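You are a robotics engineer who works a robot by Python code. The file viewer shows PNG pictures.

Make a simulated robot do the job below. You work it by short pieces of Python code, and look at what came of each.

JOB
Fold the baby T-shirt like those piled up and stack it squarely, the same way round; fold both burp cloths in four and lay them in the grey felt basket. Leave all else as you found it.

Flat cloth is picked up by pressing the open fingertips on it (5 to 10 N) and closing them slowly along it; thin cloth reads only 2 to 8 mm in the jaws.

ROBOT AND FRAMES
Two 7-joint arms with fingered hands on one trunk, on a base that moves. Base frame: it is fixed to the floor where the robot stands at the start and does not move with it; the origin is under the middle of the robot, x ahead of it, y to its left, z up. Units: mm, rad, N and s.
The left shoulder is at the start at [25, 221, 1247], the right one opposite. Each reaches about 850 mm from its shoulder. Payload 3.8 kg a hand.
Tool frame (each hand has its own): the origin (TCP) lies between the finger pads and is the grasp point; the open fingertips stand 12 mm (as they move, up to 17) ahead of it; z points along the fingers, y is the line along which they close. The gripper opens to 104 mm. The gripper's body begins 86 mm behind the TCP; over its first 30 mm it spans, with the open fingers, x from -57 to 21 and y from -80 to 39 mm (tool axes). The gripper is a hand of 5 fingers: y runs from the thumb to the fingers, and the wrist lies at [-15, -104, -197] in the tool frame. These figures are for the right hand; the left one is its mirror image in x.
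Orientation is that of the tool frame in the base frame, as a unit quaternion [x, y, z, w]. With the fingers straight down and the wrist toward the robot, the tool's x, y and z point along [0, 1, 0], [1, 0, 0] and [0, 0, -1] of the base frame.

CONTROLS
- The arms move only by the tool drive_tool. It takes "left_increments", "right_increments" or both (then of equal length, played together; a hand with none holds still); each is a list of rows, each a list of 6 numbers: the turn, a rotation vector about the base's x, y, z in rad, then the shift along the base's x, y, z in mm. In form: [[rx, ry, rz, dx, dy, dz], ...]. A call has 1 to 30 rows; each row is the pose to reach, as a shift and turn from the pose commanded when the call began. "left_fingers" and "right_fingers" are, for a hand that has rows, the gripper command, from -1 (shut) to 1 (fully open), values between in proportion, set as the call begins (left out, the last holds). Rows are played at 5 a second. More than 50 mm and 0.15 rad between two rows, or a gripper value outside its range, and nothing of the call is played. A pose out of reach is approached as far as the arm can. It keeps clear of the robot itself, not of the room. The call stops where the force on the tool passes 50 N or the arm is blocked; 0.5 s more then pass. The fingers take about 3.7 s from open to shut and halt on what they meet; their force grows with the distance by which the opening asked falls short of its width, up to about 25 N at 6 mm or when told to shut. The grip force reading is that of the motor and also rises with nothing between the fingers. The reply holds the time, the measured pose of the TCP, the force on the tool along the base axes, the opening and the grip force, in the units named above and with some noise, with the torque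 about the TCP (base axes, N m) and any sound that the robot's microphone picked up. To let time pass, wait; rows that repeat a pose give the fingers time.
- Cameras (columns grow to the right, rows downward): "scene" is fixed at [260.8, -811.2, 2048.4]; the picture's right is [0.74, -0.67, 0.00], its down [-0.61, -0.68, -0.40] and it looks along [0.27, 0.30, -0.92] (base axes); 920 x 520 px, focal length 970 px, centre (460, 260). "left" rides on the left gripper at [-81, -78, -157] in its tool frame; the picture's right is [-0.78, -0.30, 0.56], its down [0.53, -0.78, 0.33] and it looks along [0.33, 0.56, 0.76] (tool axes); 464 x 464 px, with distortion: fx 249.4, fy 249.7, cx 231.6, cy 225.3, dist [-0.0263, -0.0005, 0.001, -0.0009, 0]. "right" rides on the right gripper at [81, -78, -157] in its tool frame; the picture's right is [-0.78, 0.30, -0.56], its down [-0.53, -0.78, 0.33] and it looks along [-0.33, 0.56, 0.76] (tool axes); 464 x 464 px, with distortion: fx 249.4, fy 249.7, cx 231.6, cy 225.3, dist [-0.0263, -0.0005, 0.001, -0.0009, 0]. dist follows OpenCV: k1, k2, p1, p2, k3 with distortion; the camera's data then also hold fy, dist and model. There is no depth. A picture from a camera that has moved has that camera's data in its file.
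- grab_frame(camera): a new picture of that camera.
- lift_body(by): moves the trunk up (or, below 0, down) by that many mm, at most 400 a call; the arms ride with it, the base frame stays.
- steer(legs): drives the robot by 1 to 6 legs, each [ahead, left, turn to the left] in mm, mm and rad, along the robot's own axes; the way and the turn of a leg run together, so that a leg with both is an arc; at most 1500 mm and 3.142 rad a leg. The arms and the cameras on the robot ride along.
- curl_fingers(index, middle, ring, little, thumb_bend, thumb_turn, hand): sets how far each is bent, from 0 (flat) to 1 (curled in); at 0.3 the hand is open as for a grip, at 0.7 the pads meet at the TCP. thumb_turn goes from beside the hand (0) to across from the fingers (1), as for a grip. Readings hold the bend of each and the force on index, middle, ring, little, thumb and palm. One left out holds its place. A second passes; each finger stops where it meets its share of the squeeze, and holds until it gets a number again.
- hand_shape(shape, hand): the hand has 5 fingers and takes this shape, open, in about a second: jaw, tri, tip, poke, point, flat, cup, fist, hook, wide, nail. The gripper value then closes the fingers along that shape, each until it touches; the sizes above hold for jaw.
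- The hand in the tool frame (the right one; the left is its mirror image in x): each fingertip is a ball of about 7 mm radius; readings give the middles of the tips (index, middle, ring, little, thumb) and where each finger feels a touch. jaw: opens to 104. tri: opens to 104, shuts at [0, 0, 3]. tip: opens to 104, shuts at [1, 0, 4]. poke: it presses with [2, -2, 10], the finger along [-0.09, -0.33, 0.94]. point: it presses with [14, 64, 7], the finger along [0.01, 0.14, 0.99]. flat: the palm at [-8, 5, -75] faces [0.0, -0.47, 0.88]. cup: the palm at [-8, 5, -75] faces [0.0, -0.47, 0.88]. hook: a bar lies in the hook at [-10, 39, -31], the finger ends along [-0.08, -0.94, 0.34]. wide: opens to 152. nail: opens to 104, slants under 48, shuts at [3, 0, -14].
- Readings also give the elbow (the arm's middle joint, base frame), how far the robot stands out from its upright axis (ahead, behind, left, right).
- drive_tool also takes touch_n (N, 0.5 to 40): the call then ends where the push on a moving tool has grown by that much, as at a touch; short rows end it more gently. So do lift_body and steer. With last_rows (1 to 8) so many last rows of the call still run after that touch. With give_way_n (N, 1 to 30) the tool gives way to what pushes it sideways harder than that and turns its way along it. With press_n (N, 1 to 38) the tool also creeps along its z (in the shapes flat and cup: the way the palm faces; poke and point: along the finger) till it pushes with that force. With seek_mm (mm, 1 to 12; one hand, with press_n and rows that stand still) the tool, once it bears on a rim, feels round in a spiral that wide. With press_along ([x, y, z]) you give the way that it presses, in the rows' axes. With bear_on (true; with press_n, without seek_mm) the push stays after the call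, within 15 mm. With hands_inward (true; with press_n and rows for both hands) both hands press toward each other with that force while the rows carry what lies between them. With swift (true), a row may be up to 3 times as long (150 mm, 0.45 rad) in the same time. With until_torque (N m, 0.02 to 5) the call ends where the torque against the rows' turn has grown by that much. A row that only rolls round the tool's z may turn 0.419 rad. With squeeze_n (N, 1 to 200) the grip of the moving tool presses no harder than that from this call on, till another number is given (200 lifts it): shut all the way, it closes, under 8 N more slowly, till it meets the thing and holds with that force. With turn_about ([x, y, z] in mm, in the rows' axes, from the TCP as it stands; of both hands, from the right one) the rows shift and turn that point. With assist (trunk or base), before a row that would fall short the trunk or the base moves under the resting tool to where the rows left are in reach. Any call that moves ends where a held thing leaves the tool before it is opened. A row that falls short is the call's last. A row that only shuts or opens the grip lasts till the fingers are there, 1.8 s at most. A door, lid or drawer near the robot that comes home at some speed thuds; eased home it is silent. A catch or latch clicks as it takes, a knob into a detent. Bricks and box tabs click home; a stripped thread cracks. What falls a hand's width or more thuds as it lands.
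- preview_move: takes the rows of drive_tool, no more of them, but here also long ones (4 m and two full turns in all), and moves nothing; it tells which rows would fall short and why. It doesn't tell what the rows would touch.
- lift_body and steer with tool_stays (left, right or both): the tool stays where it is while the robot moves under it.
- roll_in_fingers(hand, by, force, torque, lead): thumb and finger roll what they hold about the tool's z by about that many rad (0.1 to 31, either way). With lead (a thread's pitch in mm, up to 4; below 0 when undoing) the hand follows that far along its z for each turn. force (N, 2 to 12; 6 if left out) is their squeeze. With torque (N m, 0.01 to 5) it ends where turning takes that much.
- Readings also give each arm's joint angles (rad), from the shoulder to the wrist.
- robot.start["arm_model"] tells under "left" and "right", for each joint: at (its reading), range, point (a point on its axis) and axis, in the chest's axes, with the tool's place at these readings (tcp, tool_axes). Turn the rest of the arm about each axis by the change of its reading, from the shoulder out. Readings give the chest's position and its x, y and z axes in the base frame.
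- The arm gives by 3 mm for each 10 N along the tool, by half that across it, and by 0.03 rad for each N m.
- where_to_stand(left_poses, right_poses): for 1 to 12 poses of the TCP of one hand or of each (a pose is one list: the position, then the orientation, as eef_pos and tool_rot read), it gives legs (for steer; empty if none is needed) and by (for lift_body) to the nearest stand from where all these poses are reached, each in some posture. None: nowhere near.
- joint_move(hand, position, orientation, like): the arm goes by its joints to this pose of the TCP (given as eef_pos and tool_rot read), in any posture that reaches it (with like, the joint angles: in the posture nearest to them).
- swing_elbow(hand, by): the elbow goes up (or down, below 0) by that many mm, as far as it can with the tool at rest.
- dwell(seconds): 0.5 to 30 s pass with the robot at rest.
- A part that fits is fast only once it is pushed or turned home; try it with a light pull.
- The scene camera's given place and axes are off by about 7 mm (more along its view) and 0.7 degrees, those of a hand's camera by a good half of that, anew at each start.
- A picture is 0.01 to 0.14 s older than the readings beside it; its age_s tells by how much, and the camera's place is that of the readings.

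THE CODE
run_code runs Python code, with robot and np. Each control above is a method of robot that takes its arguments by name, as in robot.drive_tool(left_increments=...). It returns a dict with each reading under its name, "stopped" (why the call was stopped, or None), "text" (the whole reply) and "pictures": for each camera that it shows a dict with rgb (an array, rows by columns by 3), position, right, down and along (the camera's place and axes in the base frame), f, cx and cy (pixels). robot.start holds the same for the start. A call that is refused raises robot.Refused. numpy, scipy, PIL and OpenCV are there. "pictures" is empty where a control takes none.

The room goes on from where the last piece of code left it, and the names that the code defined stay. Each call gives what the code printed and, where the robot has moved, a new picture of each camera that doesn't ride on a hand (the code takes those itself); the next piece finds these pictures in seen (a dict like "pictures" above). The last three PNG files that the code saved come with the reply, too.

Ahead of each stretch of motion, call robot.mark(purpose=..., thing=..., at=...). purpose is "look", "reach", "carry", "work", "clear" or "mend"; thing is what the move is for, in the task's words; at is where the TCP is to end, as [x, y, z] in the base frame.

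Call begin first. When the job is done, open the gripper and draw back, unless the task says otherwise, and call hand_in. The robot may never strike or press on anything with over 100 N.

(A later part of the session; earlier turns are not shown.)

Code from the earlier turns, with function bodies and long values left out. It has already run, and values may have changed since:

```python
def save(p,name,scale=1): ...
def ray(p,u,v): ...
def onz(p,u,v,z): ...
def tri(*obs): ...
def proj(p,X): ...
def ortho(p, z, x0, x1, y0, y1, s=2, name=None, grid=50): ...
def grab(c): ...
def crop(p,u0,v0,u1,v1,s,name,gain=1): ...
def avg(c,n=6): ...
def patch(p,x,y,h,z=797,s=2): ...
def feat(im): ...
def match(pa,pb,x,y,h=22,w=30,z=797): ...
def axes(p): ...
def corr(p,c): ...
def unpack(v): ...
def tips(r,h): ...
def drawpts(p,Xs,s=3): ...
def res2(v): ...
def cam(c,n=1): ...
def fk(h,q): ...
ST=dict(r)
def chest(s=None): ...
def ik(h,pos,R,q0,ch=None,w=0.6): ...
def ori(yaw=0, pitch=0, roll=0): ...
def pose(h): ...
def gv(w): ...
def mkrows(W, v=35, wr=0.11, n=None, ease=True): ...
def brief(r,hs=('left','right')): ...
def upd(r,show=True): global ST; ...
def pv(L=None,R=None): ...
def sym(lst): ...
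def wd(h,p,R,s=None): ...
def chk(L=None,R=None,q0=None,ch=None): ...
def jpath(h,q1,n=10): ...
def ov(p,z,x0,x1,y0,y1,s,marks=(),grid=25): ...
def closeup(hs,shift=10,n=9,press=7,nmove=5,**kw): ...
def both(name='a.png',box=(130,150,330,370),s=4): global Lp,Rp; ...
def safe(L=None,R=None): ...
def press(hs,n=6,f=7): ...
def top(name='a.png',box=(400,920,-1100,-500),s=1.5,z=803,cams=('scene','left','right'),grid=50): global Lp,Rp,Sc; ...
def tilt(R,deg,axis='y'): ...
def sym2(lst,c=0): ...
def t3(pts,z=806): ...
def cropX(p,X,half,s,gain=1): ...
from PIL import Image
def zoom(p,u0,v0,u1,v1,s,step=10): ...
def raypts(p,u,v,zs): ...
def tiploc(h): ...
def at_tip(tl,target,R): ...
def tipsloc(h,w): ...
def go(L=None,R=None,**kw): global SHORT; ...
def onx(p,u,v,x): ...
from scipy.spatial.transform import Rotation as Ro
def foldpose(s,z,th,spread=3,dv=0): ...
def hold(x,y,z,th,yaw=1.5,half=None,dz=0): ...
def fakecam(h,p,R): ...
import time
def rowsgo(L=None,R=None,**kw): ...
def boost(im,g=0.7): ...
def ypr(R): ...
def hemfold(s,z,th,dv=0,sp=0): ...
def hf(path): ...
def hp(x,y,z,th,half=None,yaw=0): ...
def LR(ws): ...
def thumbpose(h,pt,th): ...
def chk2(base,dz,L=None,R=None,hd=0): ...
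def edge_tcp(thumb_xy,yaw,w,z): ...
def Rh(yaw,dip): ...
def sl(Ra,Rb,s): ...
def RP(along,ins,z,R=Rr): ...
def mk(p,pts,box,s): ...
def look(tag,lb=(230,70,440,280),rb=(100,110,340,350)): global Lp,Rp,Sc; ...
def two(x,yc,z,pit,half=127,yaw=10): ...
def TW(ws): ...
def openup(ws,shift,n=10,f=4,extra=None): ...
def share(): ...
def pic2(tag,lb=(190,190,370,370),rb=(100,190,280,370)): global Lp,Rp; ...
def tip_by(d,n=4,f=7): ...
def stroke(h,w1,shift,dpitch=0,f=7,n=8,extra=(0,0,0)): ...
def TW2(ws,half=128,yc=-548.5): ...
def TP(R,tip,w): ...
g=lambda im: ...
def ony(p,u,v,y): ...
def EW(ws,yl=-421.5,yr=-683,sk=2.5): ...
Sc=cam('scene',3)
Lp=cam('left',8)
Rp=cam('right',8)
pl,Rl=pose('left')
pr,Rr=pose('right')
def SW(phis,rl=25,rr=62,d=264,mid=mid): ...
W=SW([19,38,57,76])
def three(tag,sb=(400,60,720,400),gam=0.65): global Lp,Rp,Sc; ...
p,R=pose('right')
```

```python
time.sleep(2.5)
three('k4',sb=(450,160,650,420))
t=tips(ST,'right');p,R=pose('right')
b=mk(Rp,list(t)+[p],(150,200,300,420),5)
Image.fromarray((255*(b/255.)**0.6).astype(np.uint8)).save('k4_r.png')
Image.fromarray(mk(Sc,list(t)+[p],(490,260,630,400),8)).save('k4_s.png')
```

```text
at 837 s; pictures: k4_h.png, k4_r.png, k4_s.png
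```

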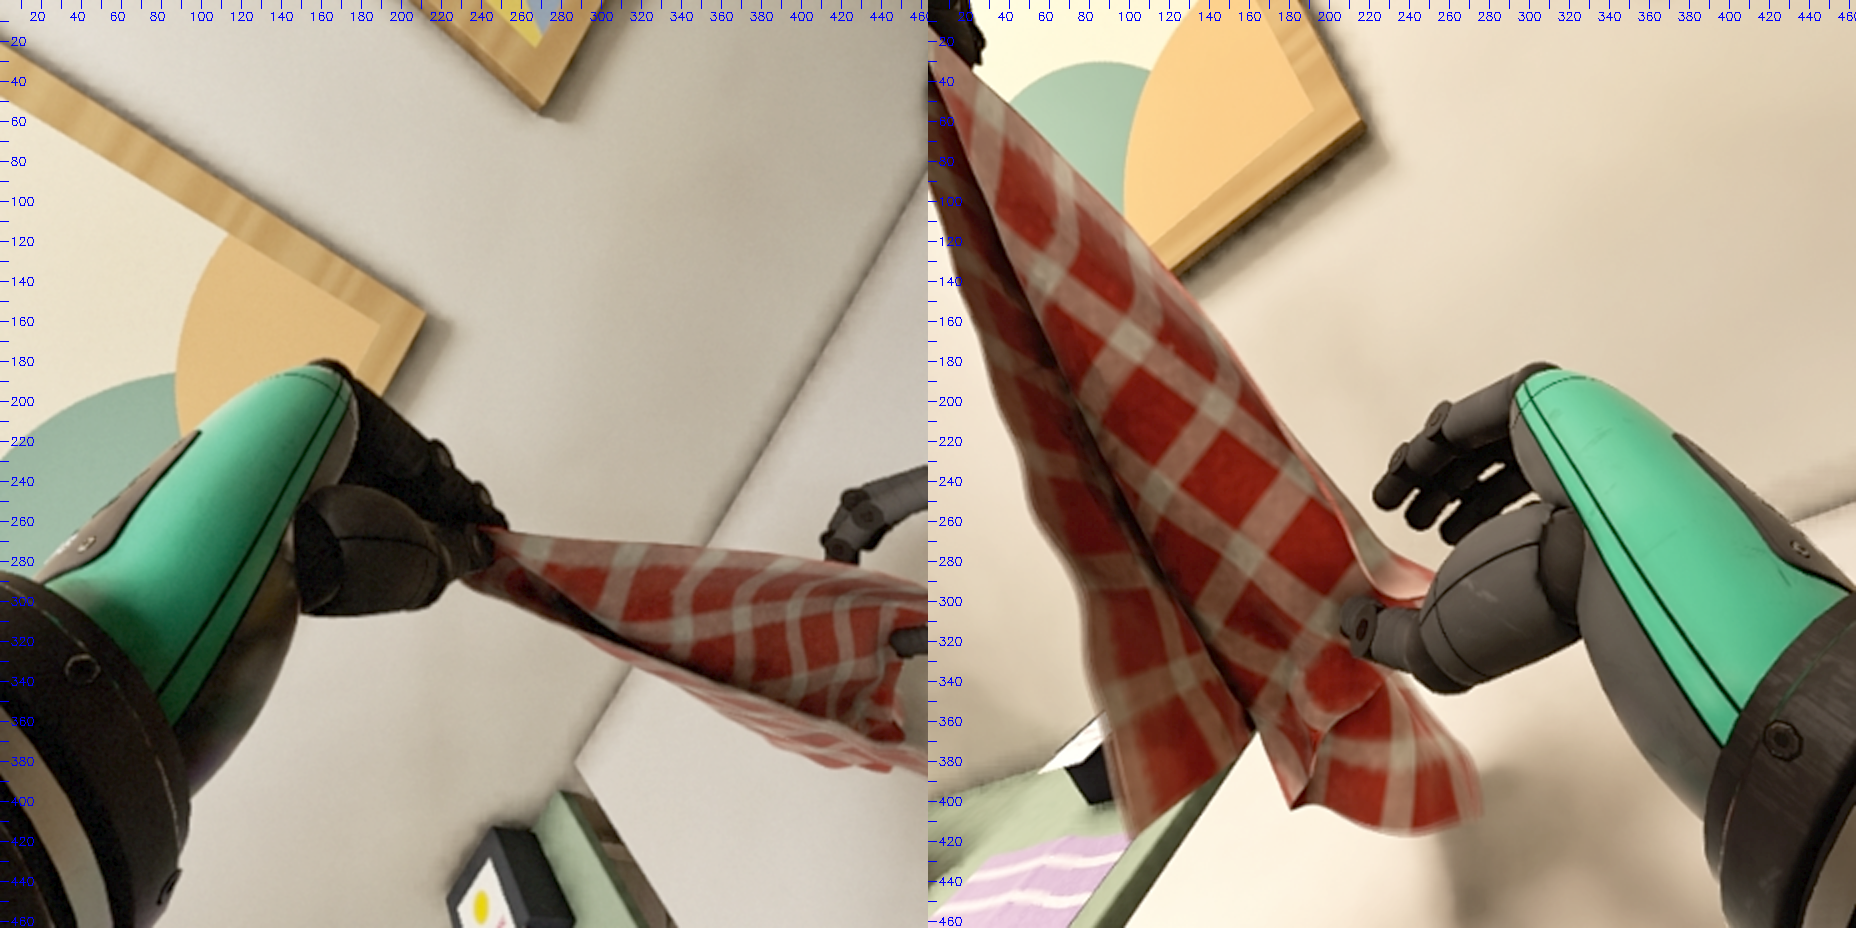

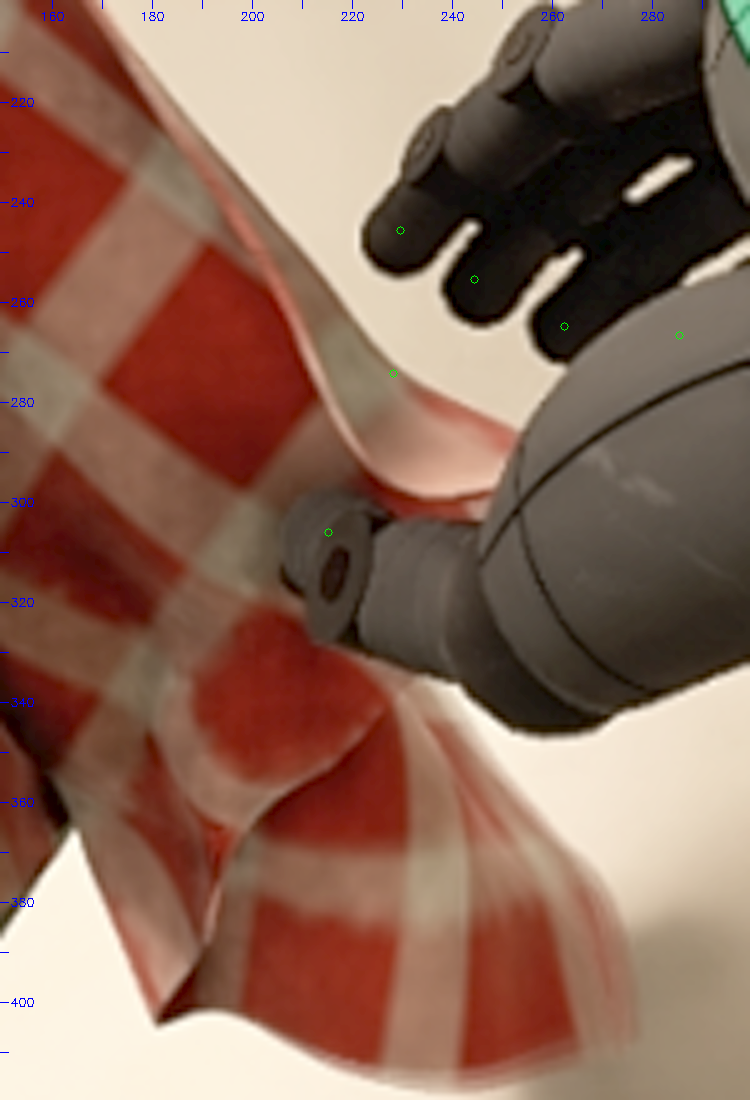

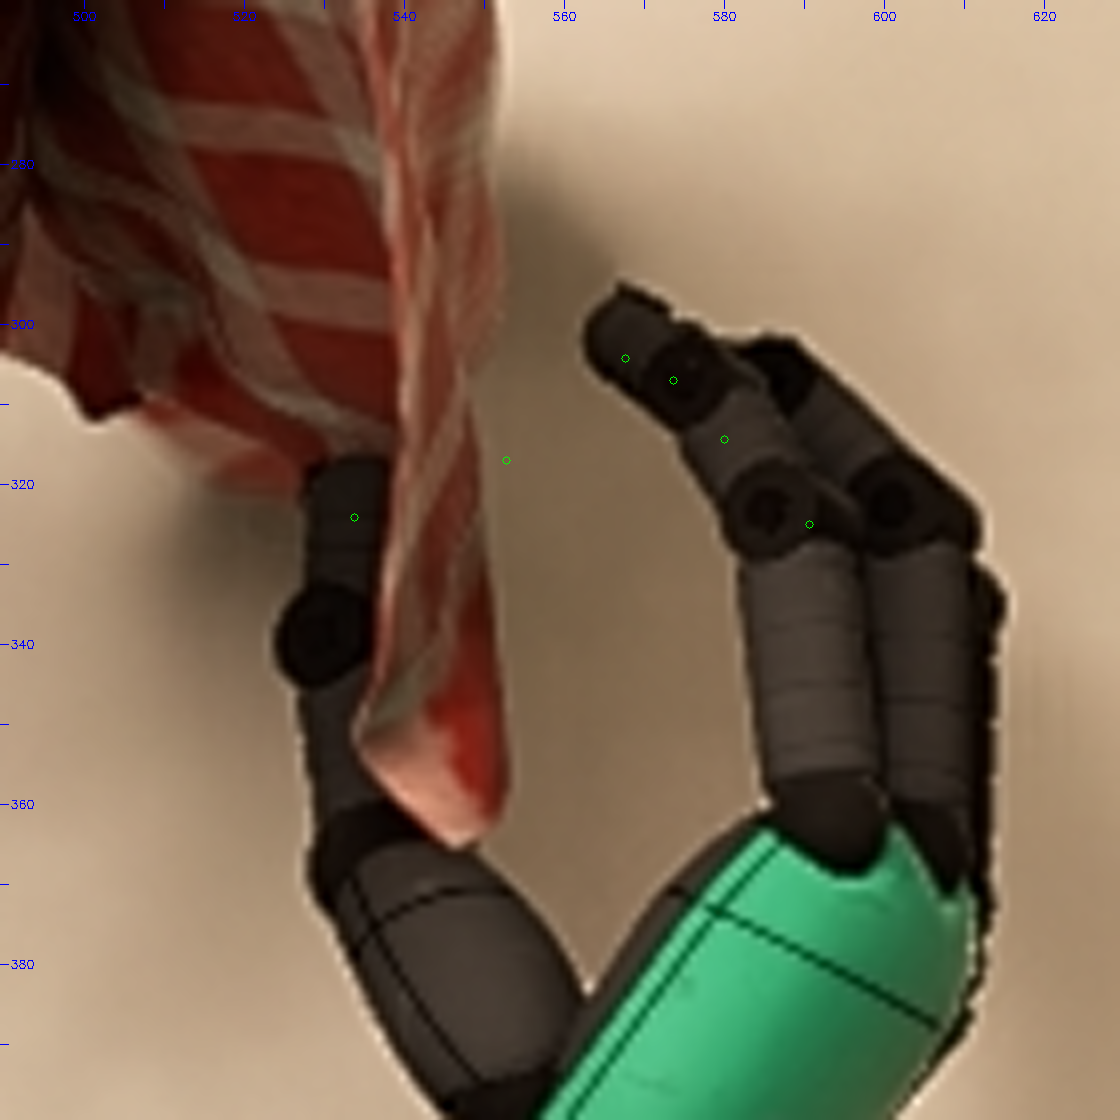

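```python
p,R=pose('right')
loc=lambda X:R.inv().apply(np.array(X)-p).round(1)
print('thumb',tri((Sc,532.5,321),(Rp,215,306)),tips(ST,'right')[4].round(1))
print('index',tri((Sc,567.5,301),(Rp,229.5,247)),tips(ST,'right')[0].round(1))
for a,b in [((534,352),(224,296)),((534,352),(218,286)),((537,335),(212,276)),((539,315),(204,255)),((539,300),(192,236))]:
    X,e=tri((Sc,*a),(Rp,*b));print(a,b,X,e,loc(X))
for z in (970,980,990,1000):
    X=onz(Sc,547,365,z);print(z,X.round(),loc(X),np.round(proj(Rp,X)),np.linalg.norm(X-pose('left')[0]).round())
print('V',tri((Sc,470,335),(Rp,100,419)))
```

```text
thumb (array([ 591.2, -569.4,  979.6]), [1.1, 1.1]) [ 588.5 -572.6  980.8]
index (array([ 629.4, -584.6, 1007.7]), [0.5, 0.5]) [ 625.8 -587.5 1009.4]
(534, 352) (224, 296) [ 560.3 -600.6  996.5] [0.3, 0.3] [ 16.8 -29.9 -36.6]
(534, 352) (218, 286) [ 558.1 -601.9 1003.8] [0.5, 0.5] [ 23.6 -27.6 -39.4]
(537, 335) (212, 276) [ 574.7 -590.4 1005.5] [0.3, 0.3] [ 21.9 -17.6 -21.9]
(539, 315) (204, 255) [ 591.3 -579.3 1016.6] [3.2, 3.2] [28.1 -2.8 -5.7]
(539, 300) (192, 236) [ 600.  -571.1 1031.6] [4.9, 4.9] [40.1  8.7  4. ]
970 [ 568. -617.  970.] [-14.3 -30.9 -45.1] [275. 319.] 297.0
980 [ 565. -619.  980.] [ -5.1 -27.6 -49. ] [269. 306.] 288.0
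990 [ 562. -621.  990.] [  4.2 -24.3 -52.8] [263. 292.] 280.0
1000 [ 560. -623. 1000.] [ 13.4 -21.  -56.7] [256. 278.] 272.0
V (array([ 520.2, -528.8,  974.6]), [5.2, 5.2])
at 837 s; pictures: none, as the robot has not moved
```

```python
q=p+R.apply([4,-15,-30])
robot.mark(purpose='reach',thing='red burp cloth',at=q.round().tolist())
go(R=[(p+R.apply([1,-8,-10]),None),(q,None)],n=5)
time.sleep(2.5)
def gp(tag,rb=(150,200,300,380),sb=(490,300,630,430)):
    global Rp,Sc
    Rp=cam('right',2);Sc=cam('scene',2);t=tips(ST,'right');p,R=pose('right')
    b=mk(Rp,list(t)+[p],rb,6)
    Image.fromarray((255*(b/255.)**0.6).astype(np.uint8)).save(tag+'_r.png')
    Image.fromarray(mk(Sc,list(t)+[p],sb,8)).save(tag+'_s.png')
gp('k5')
```

```text
t 838.5 stopped: None
  left [602.5, -520.7, 1248.4] ypr [-31.  22.  17.] F [0.6, 1.5, -0.7] w 0.0 g 25.2 ff [0.0, 0.0, 0.0, 0.0, 0.0, 0.0] q [1.83, 0.41, -1.17, 1.74, 0.89, -1.42, 0.67] el [354.9, -183.1, 1246.9]
  right [580.4, -604.4, 991.8] ypr [-24.  30.  83.] F [-0.1, -0.6, 1.4] w 33.3 g 0.2 ff [0.0, 0.0, 0.0, 0.1, 0.0, 0.0] q [0.1, 0.67, -0.38, 1.91, 0.48, 0.17, 1.22] el [119.0, -892.1, 955.9]
   right joints allow a turn about the tool's z of: [2.967, -5.236]
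at 842 s; pictures: scene, k5_r.png, k5_s.png
```

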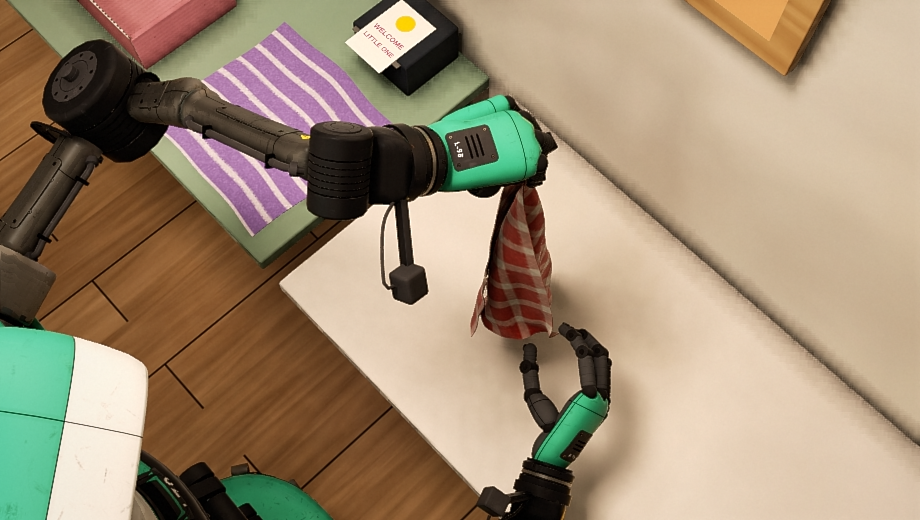

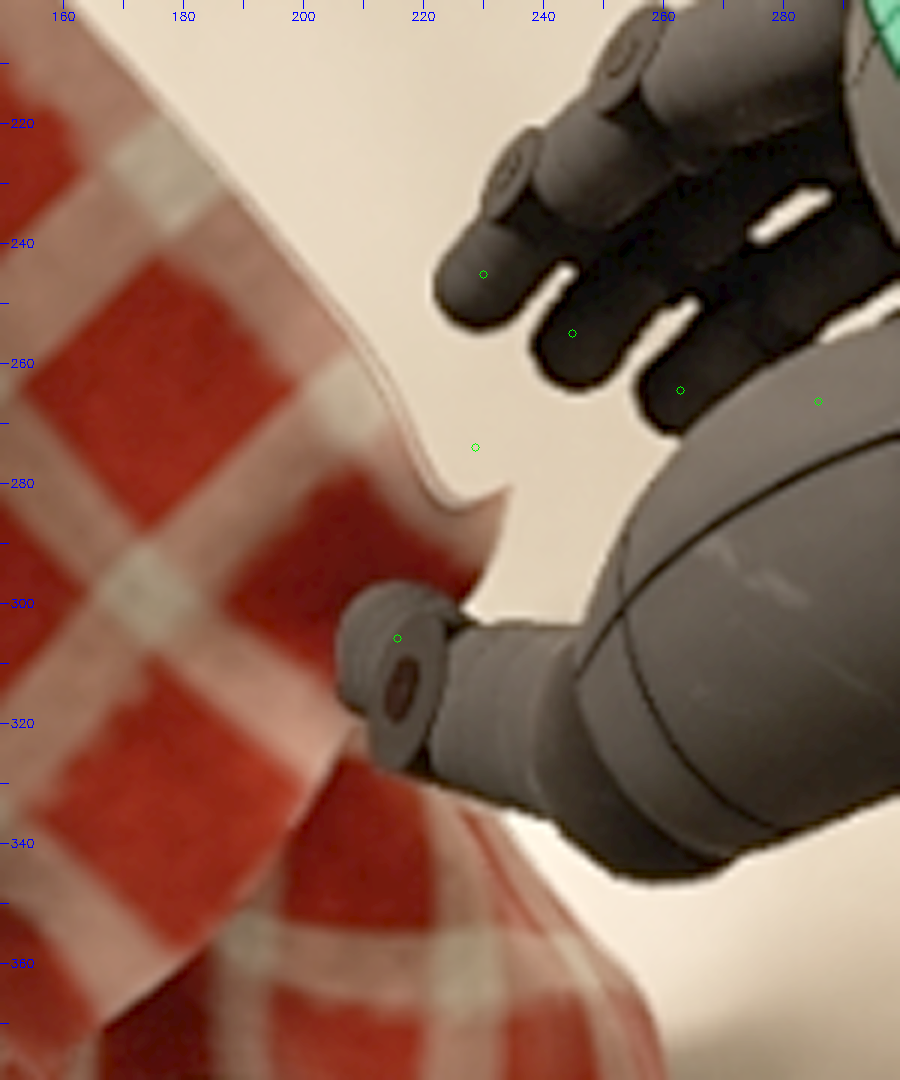

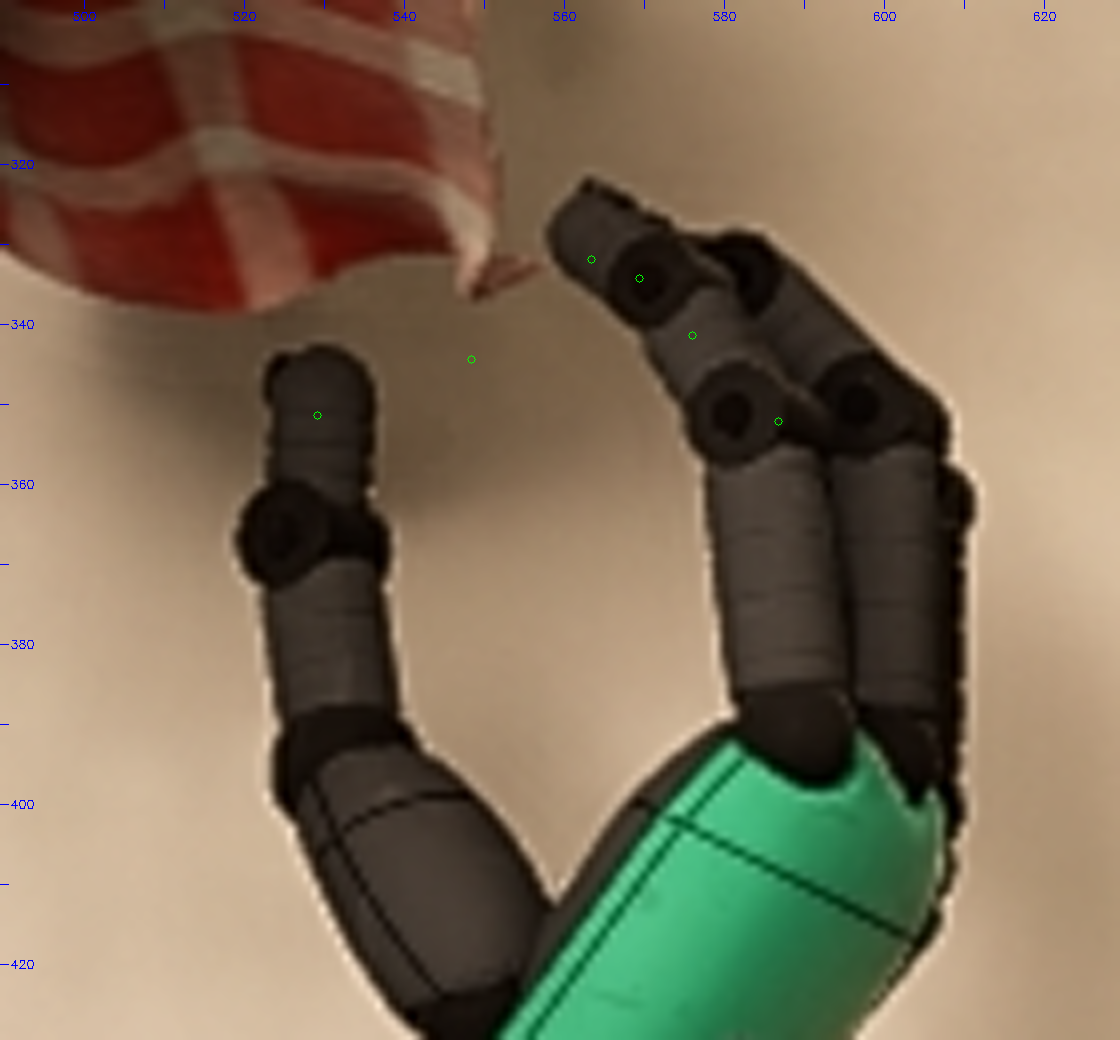

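```python
time.sleep(2)
Rp=cam('right',3);Sc=cam('scene',3);Lp=cam('left',3)
Image.fromarray((255*(zoom(Rp,60,160,280,420,5)/255.)**0.6).astype(np.uint8)).save('k6_r.png')
Image.fromarray((255*(zoom(Sc,460,250,570,350,10)/255.)**0.6).astype(np.uint8)).save('k6_s.png')
Image.fromarray((255*(zoom(Lp,320,250,464,400,7)/255.)**0.6).astype(np.uint8)).save('k6_l.png')
```

```text
at 843 s; pictures: k6_r.png, k6_s.png, k6_l.png
```

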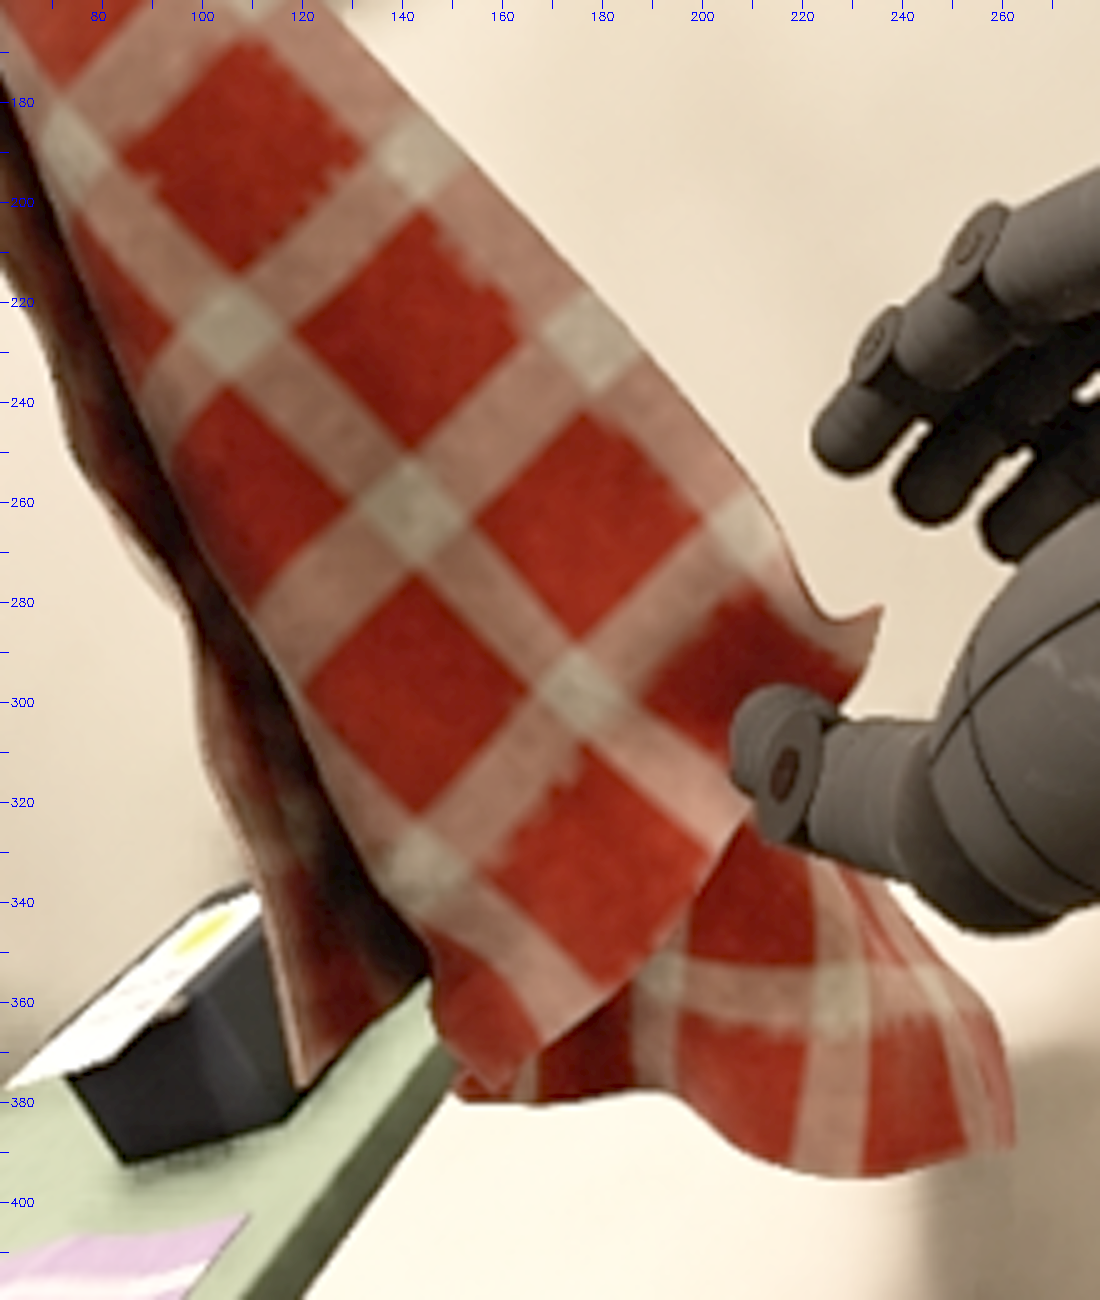

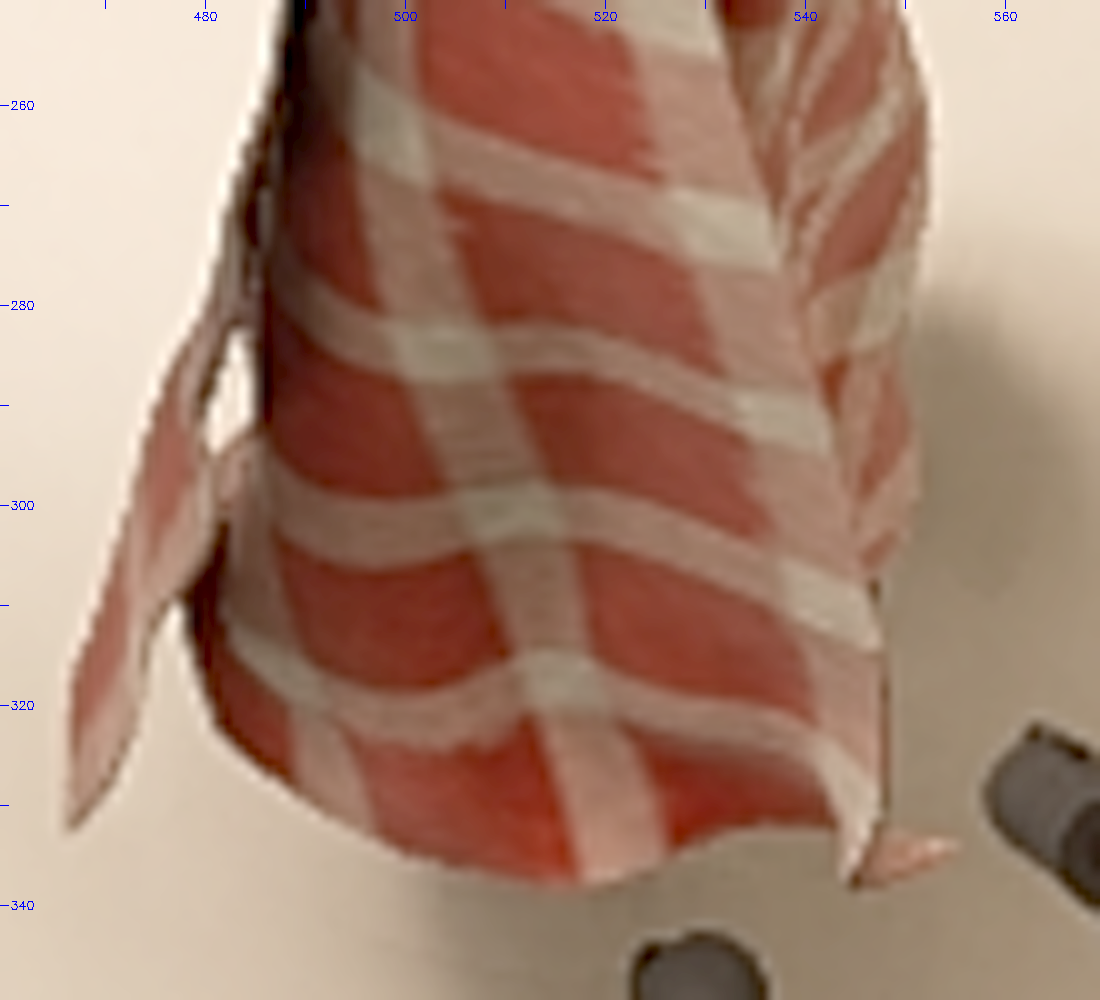

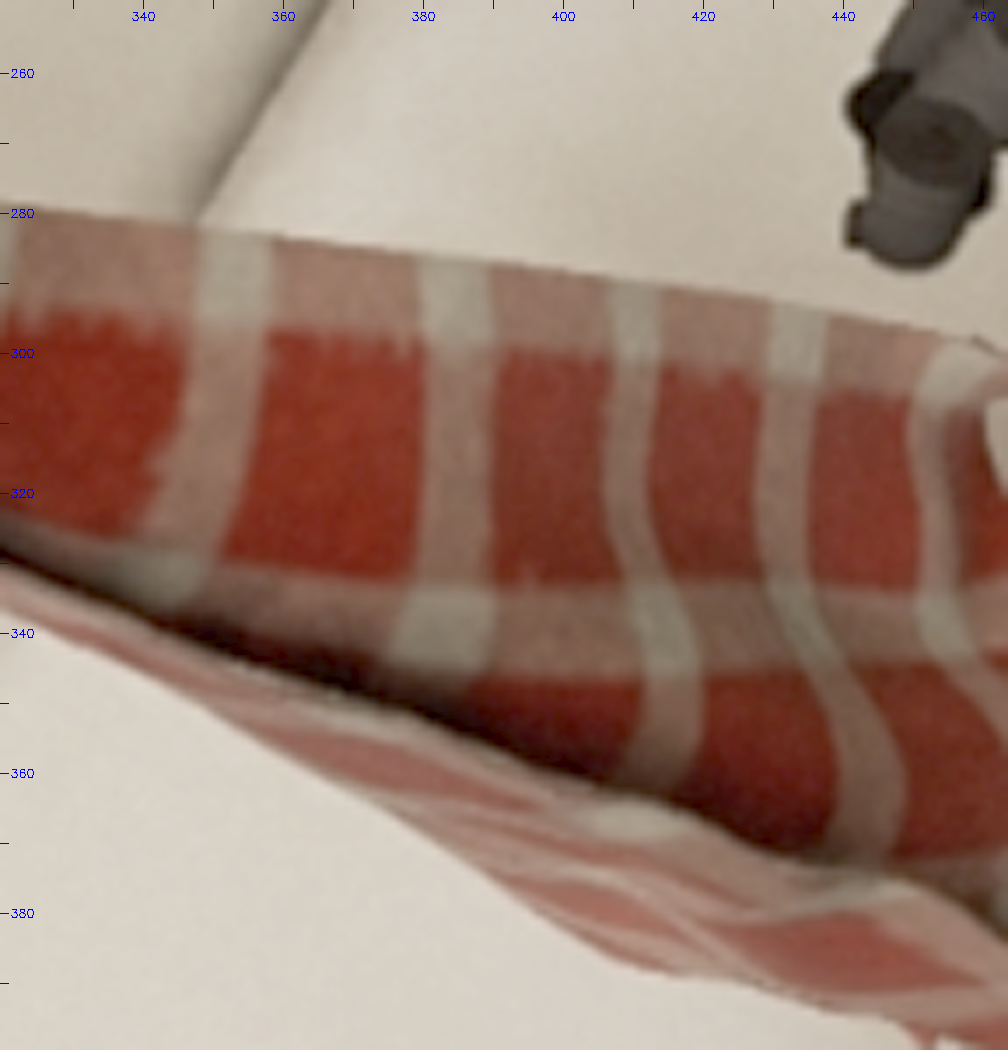

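```python
p,R=pose('right');off=np.array([-3,-3,1.])
F={'Q':((555,334),(236,281)),'bend':((545,337.5),(225,284)),'c01':((544,327),(208,266)),'c02':((542.5,310),(177.5,227.5)),'c03':((537.5,291),(143,191)),
'c11':((516,317.5),(175.5,298)),'c12':((511,301),(141.5,261)),'c13':((504,285),(106,225)),'s1':((521.5,337.5),(207,325)),'c21':((488.5,318),(145,334)),'s2':((494,333),(174,363))}
FX={}
for k,(a,b) in F.items():
    X,e=tri((Sc,*a),(Rp,*b));FX[k]=X+off;print(k,FX[k],e,loc(FX[k]))
print('V',tri((Sc,466.5,333),(Rp,120,377)))
for u,v in [(262,389),(230,395),(153,380)]: print(np.round([onz(Rp,u,v,z) for z in (810,840,870)]).tolist())
```

```text
Q [ 596.2 -600.5  979.5] [0.2, 0.2] [-15.8   5.1  11.9]
bend [ 582.9 -597.1  984.8] [0.1, 0.1] [-4.8 -4.   8.3]
c01 [ 585.2 -590.5 1003.1] [0.3, 0.3] [12.   4.5 13.4]
c02 [ 585.9 -582.9 1041.6] [0.5, 0.5] [47.3 21.5 16.5]
c03 [ 584.5 -572.1 1080.3] [0.5, 0.5] [84.6 35.7 21.6]
c11 [ 572.2 -557.7  992.5] [0.5, 0.5] [ 18.1 -22.5  37.6]
c12 [ 569.9 -548.7 1031.7] [0.6, 0.6] [55.6 -8.1 40.6]
c13 [ 565.6 -539.7 1069.8] [0.5, 0.5] [93.   4.1 42.8]
s1 [ 568.4 -574.   964.1] [0.1, 0.1] [ -9.8 -33.9  24.3]
c21 [ 550.6 -533.7  981.6] [0.8, 0.8] [ 24.7 -53.5  50.1]
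s2 [ 550.4 -544.5  952.2] [1.0, 1.0] [ -3.9 -64.4  43.4]
V (array([ 524.1, -524.5,  970.3]), [0.8, 0.8])
[[667.0, -521.0, 810.0], [634.0, -543.0, 840.0], [602.0, -565.0, 870.0]]
[[667.0, -471.0, 810.0], [634.0, -500.0, 840.0], [602.0, -529.0, 870.0]]
[[733.0, -271.0, 810.0], [691.0, -326.0, 840.0], [650.0, -381.0, 870.0]]
at 843 s; pictures: none, as the robot has not moved
```

```python
y=np.array([0.97,0.02,0.24]);z=np.array([-0.05,0.99,0.12]);y/=np.linalg.norm(y);z-=y*(y@z);z/=np.linalg.norm(z)
Rn=Ro.from_matrix(np.c_[np.cross(y,z),y,z])
G=np.array([582.2,-585.3,991.]);q=G-Rn.apply([2,-1,3.5])
Rm=Ro.from_rotvec((Rn*R.inv()).as_rotvec()*0.7)*R
Wr=[(p+[1,2,-1],Rm),(q,Rn)]
chk(R=Wr);ok=safe(R=Wr);print(ok,q)
if ok:
    robot.mark(purpose='reach',thing='red burp cloth',at=q.round().tolist())
    go(R=Wr,v=10,wr=0.11,rw=42)
    time.sleep(1.0)
    gp('k7',sb=(490,280,630,410))
```

```text
r [ 581. -602.  991.] d 462 [ 0.58  0.95 -0.92  1.66  0.49  0.53  1.83] 0.0 [ 194. -943. 1033.]
r [ 584. -588.  989.] d 491 [ 0.83  0.92 -1.21  1.52  0.51  0.7   2.01] 0.0 [ 231. -934. 1051.]
True [ 583.8175 -588.4929  988.893 ]
t 844.6 stopped: None
  left [602.6, -520.7, 1248.4] ypr [-31.  22.  17.] F [0.4, 1.7, -0.6] w 0.0 g 24.7 ff [0.1, 0.0, 0.1, 0.0, 0.0, 0.1] q [1.83, 0.41, -1.17, 1.74, 0.89, -1.42, 0.67] el [354.9, -183.1, 1246.9]
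  right [584.3, -588.0, 989.0] ypr [ 1. 14. 97.] F [-0.2, 0.7, 0.9] w 40.3 g 0.1 ff [0.0, 0.1, 0.1, 0.1, 0.0, 0.0] q [0.73, 0.9, -1.08, 1.52, 0.39, 0.67, 2.08] el [222.1, -931.1, 1036.9]
   right joints allow a turn about the tool's z of: [0.698, -1.396]
at 845 s; pictures: scene, k7_r.png, k7_s.png
```

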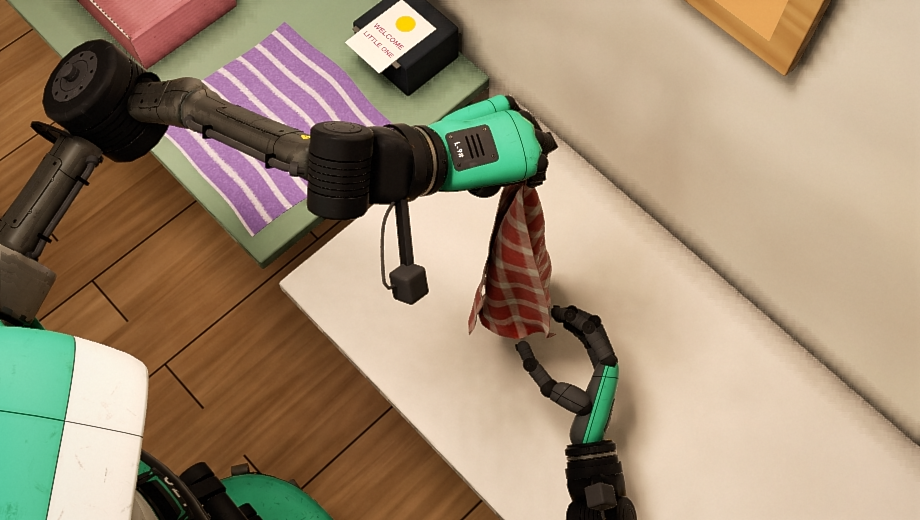

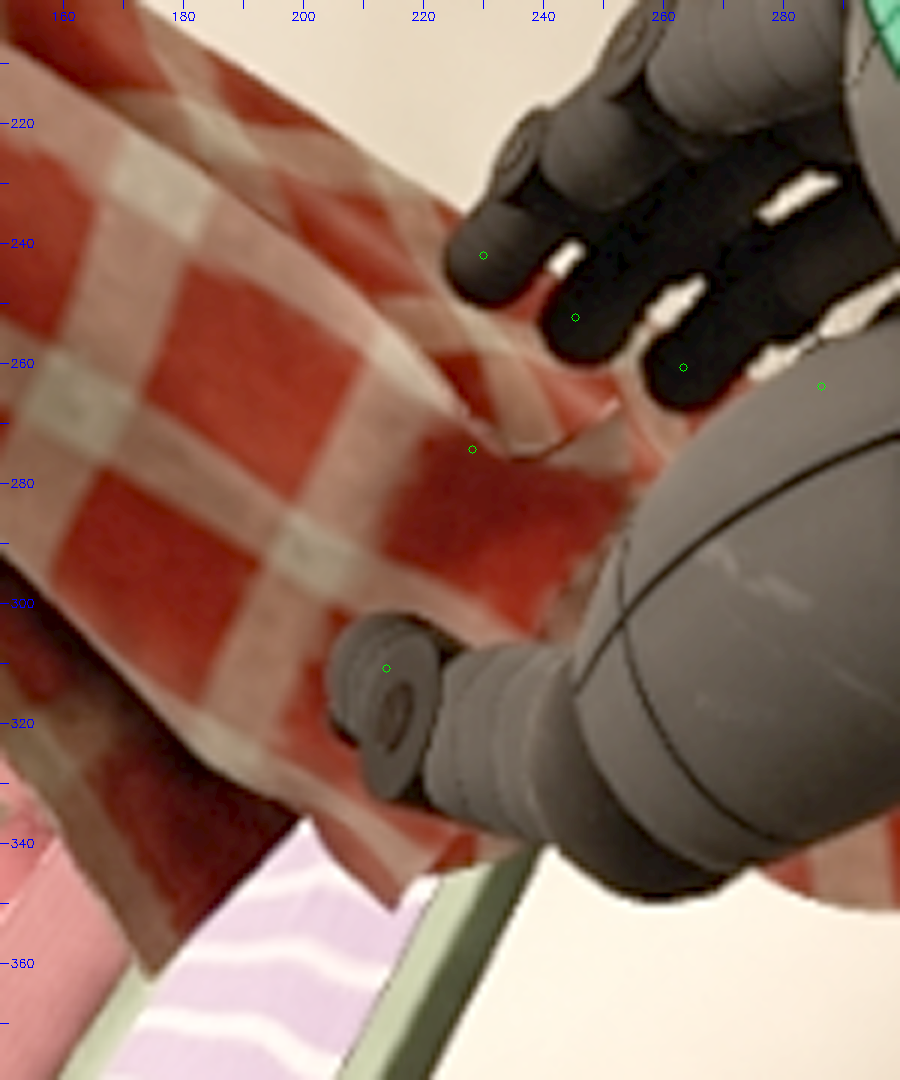

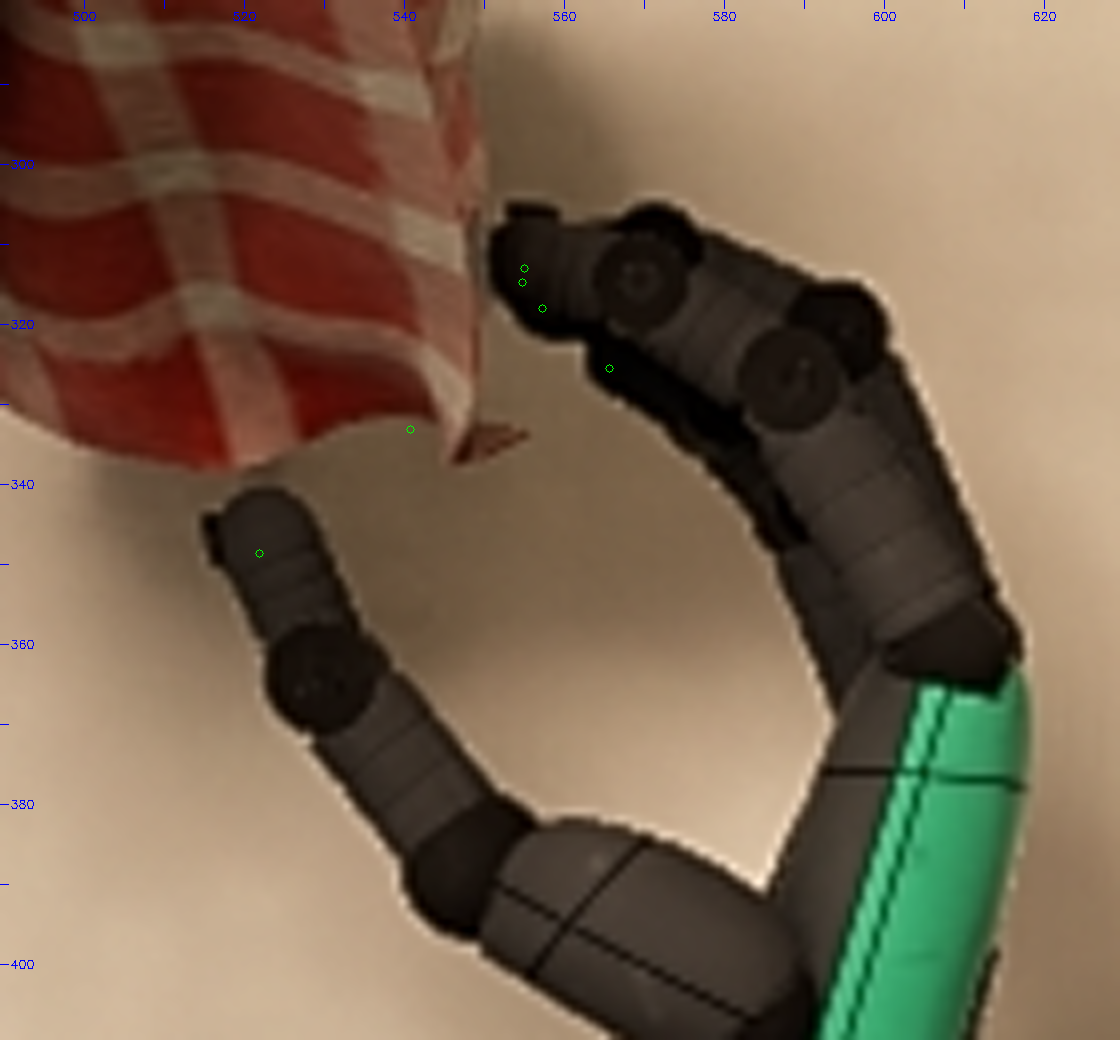

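```python
p,R=pose('right');q=p+R.apply([0,-1,3])
robot.mark(purpose='reach',thing='red burp cloth',at=q.round().tolist())
go(R=[(q,None)],n=3,hold=7,rw=0)
gp('k8',sb=(490,280,630,410));print(tiploc('right').round(1))
```

```text
t 848.7 stopped: None
  left [602.7, -520.6, 1248.4] ypr [-31.  22.  17.] F [0.2, 1.6, -0.7] w 0.0 g 24.9 ff [0.0, 0.1, 0.0, 0.1, 0.1, 0.1] q [1.83, 0.41, -1.17, 1.74, 0.89, -1.42, 0.67] el [354.9, -183.1, 1246.9]
  right [583.1, -585.3, 989.1] ypr [ 1. 14. 97.] F [-0.6, 0.6, 0.7] w 0.0 g 25.0 ff [0.1, 0.0, 0.1, 0.0, 0.1, 0.1] q [0.73, 0.9, -1.07, 1.53, 0.39, 0.66, 2.07] el [222.0, -930.1, 1035.7]
   right joints allow a turn about the tool's z of: [0.698, -1.396]
[[  7.5   3.9   4.6]
 [-13.   -1.3   2.8]
 [-27.3  -0.7  -0.2]
 [-43.1   2.3 -11.9]
 [  1.7  -5.1   3.2]]
at 850 s; pictures: scene, k8_r.png, k8_s.png
```

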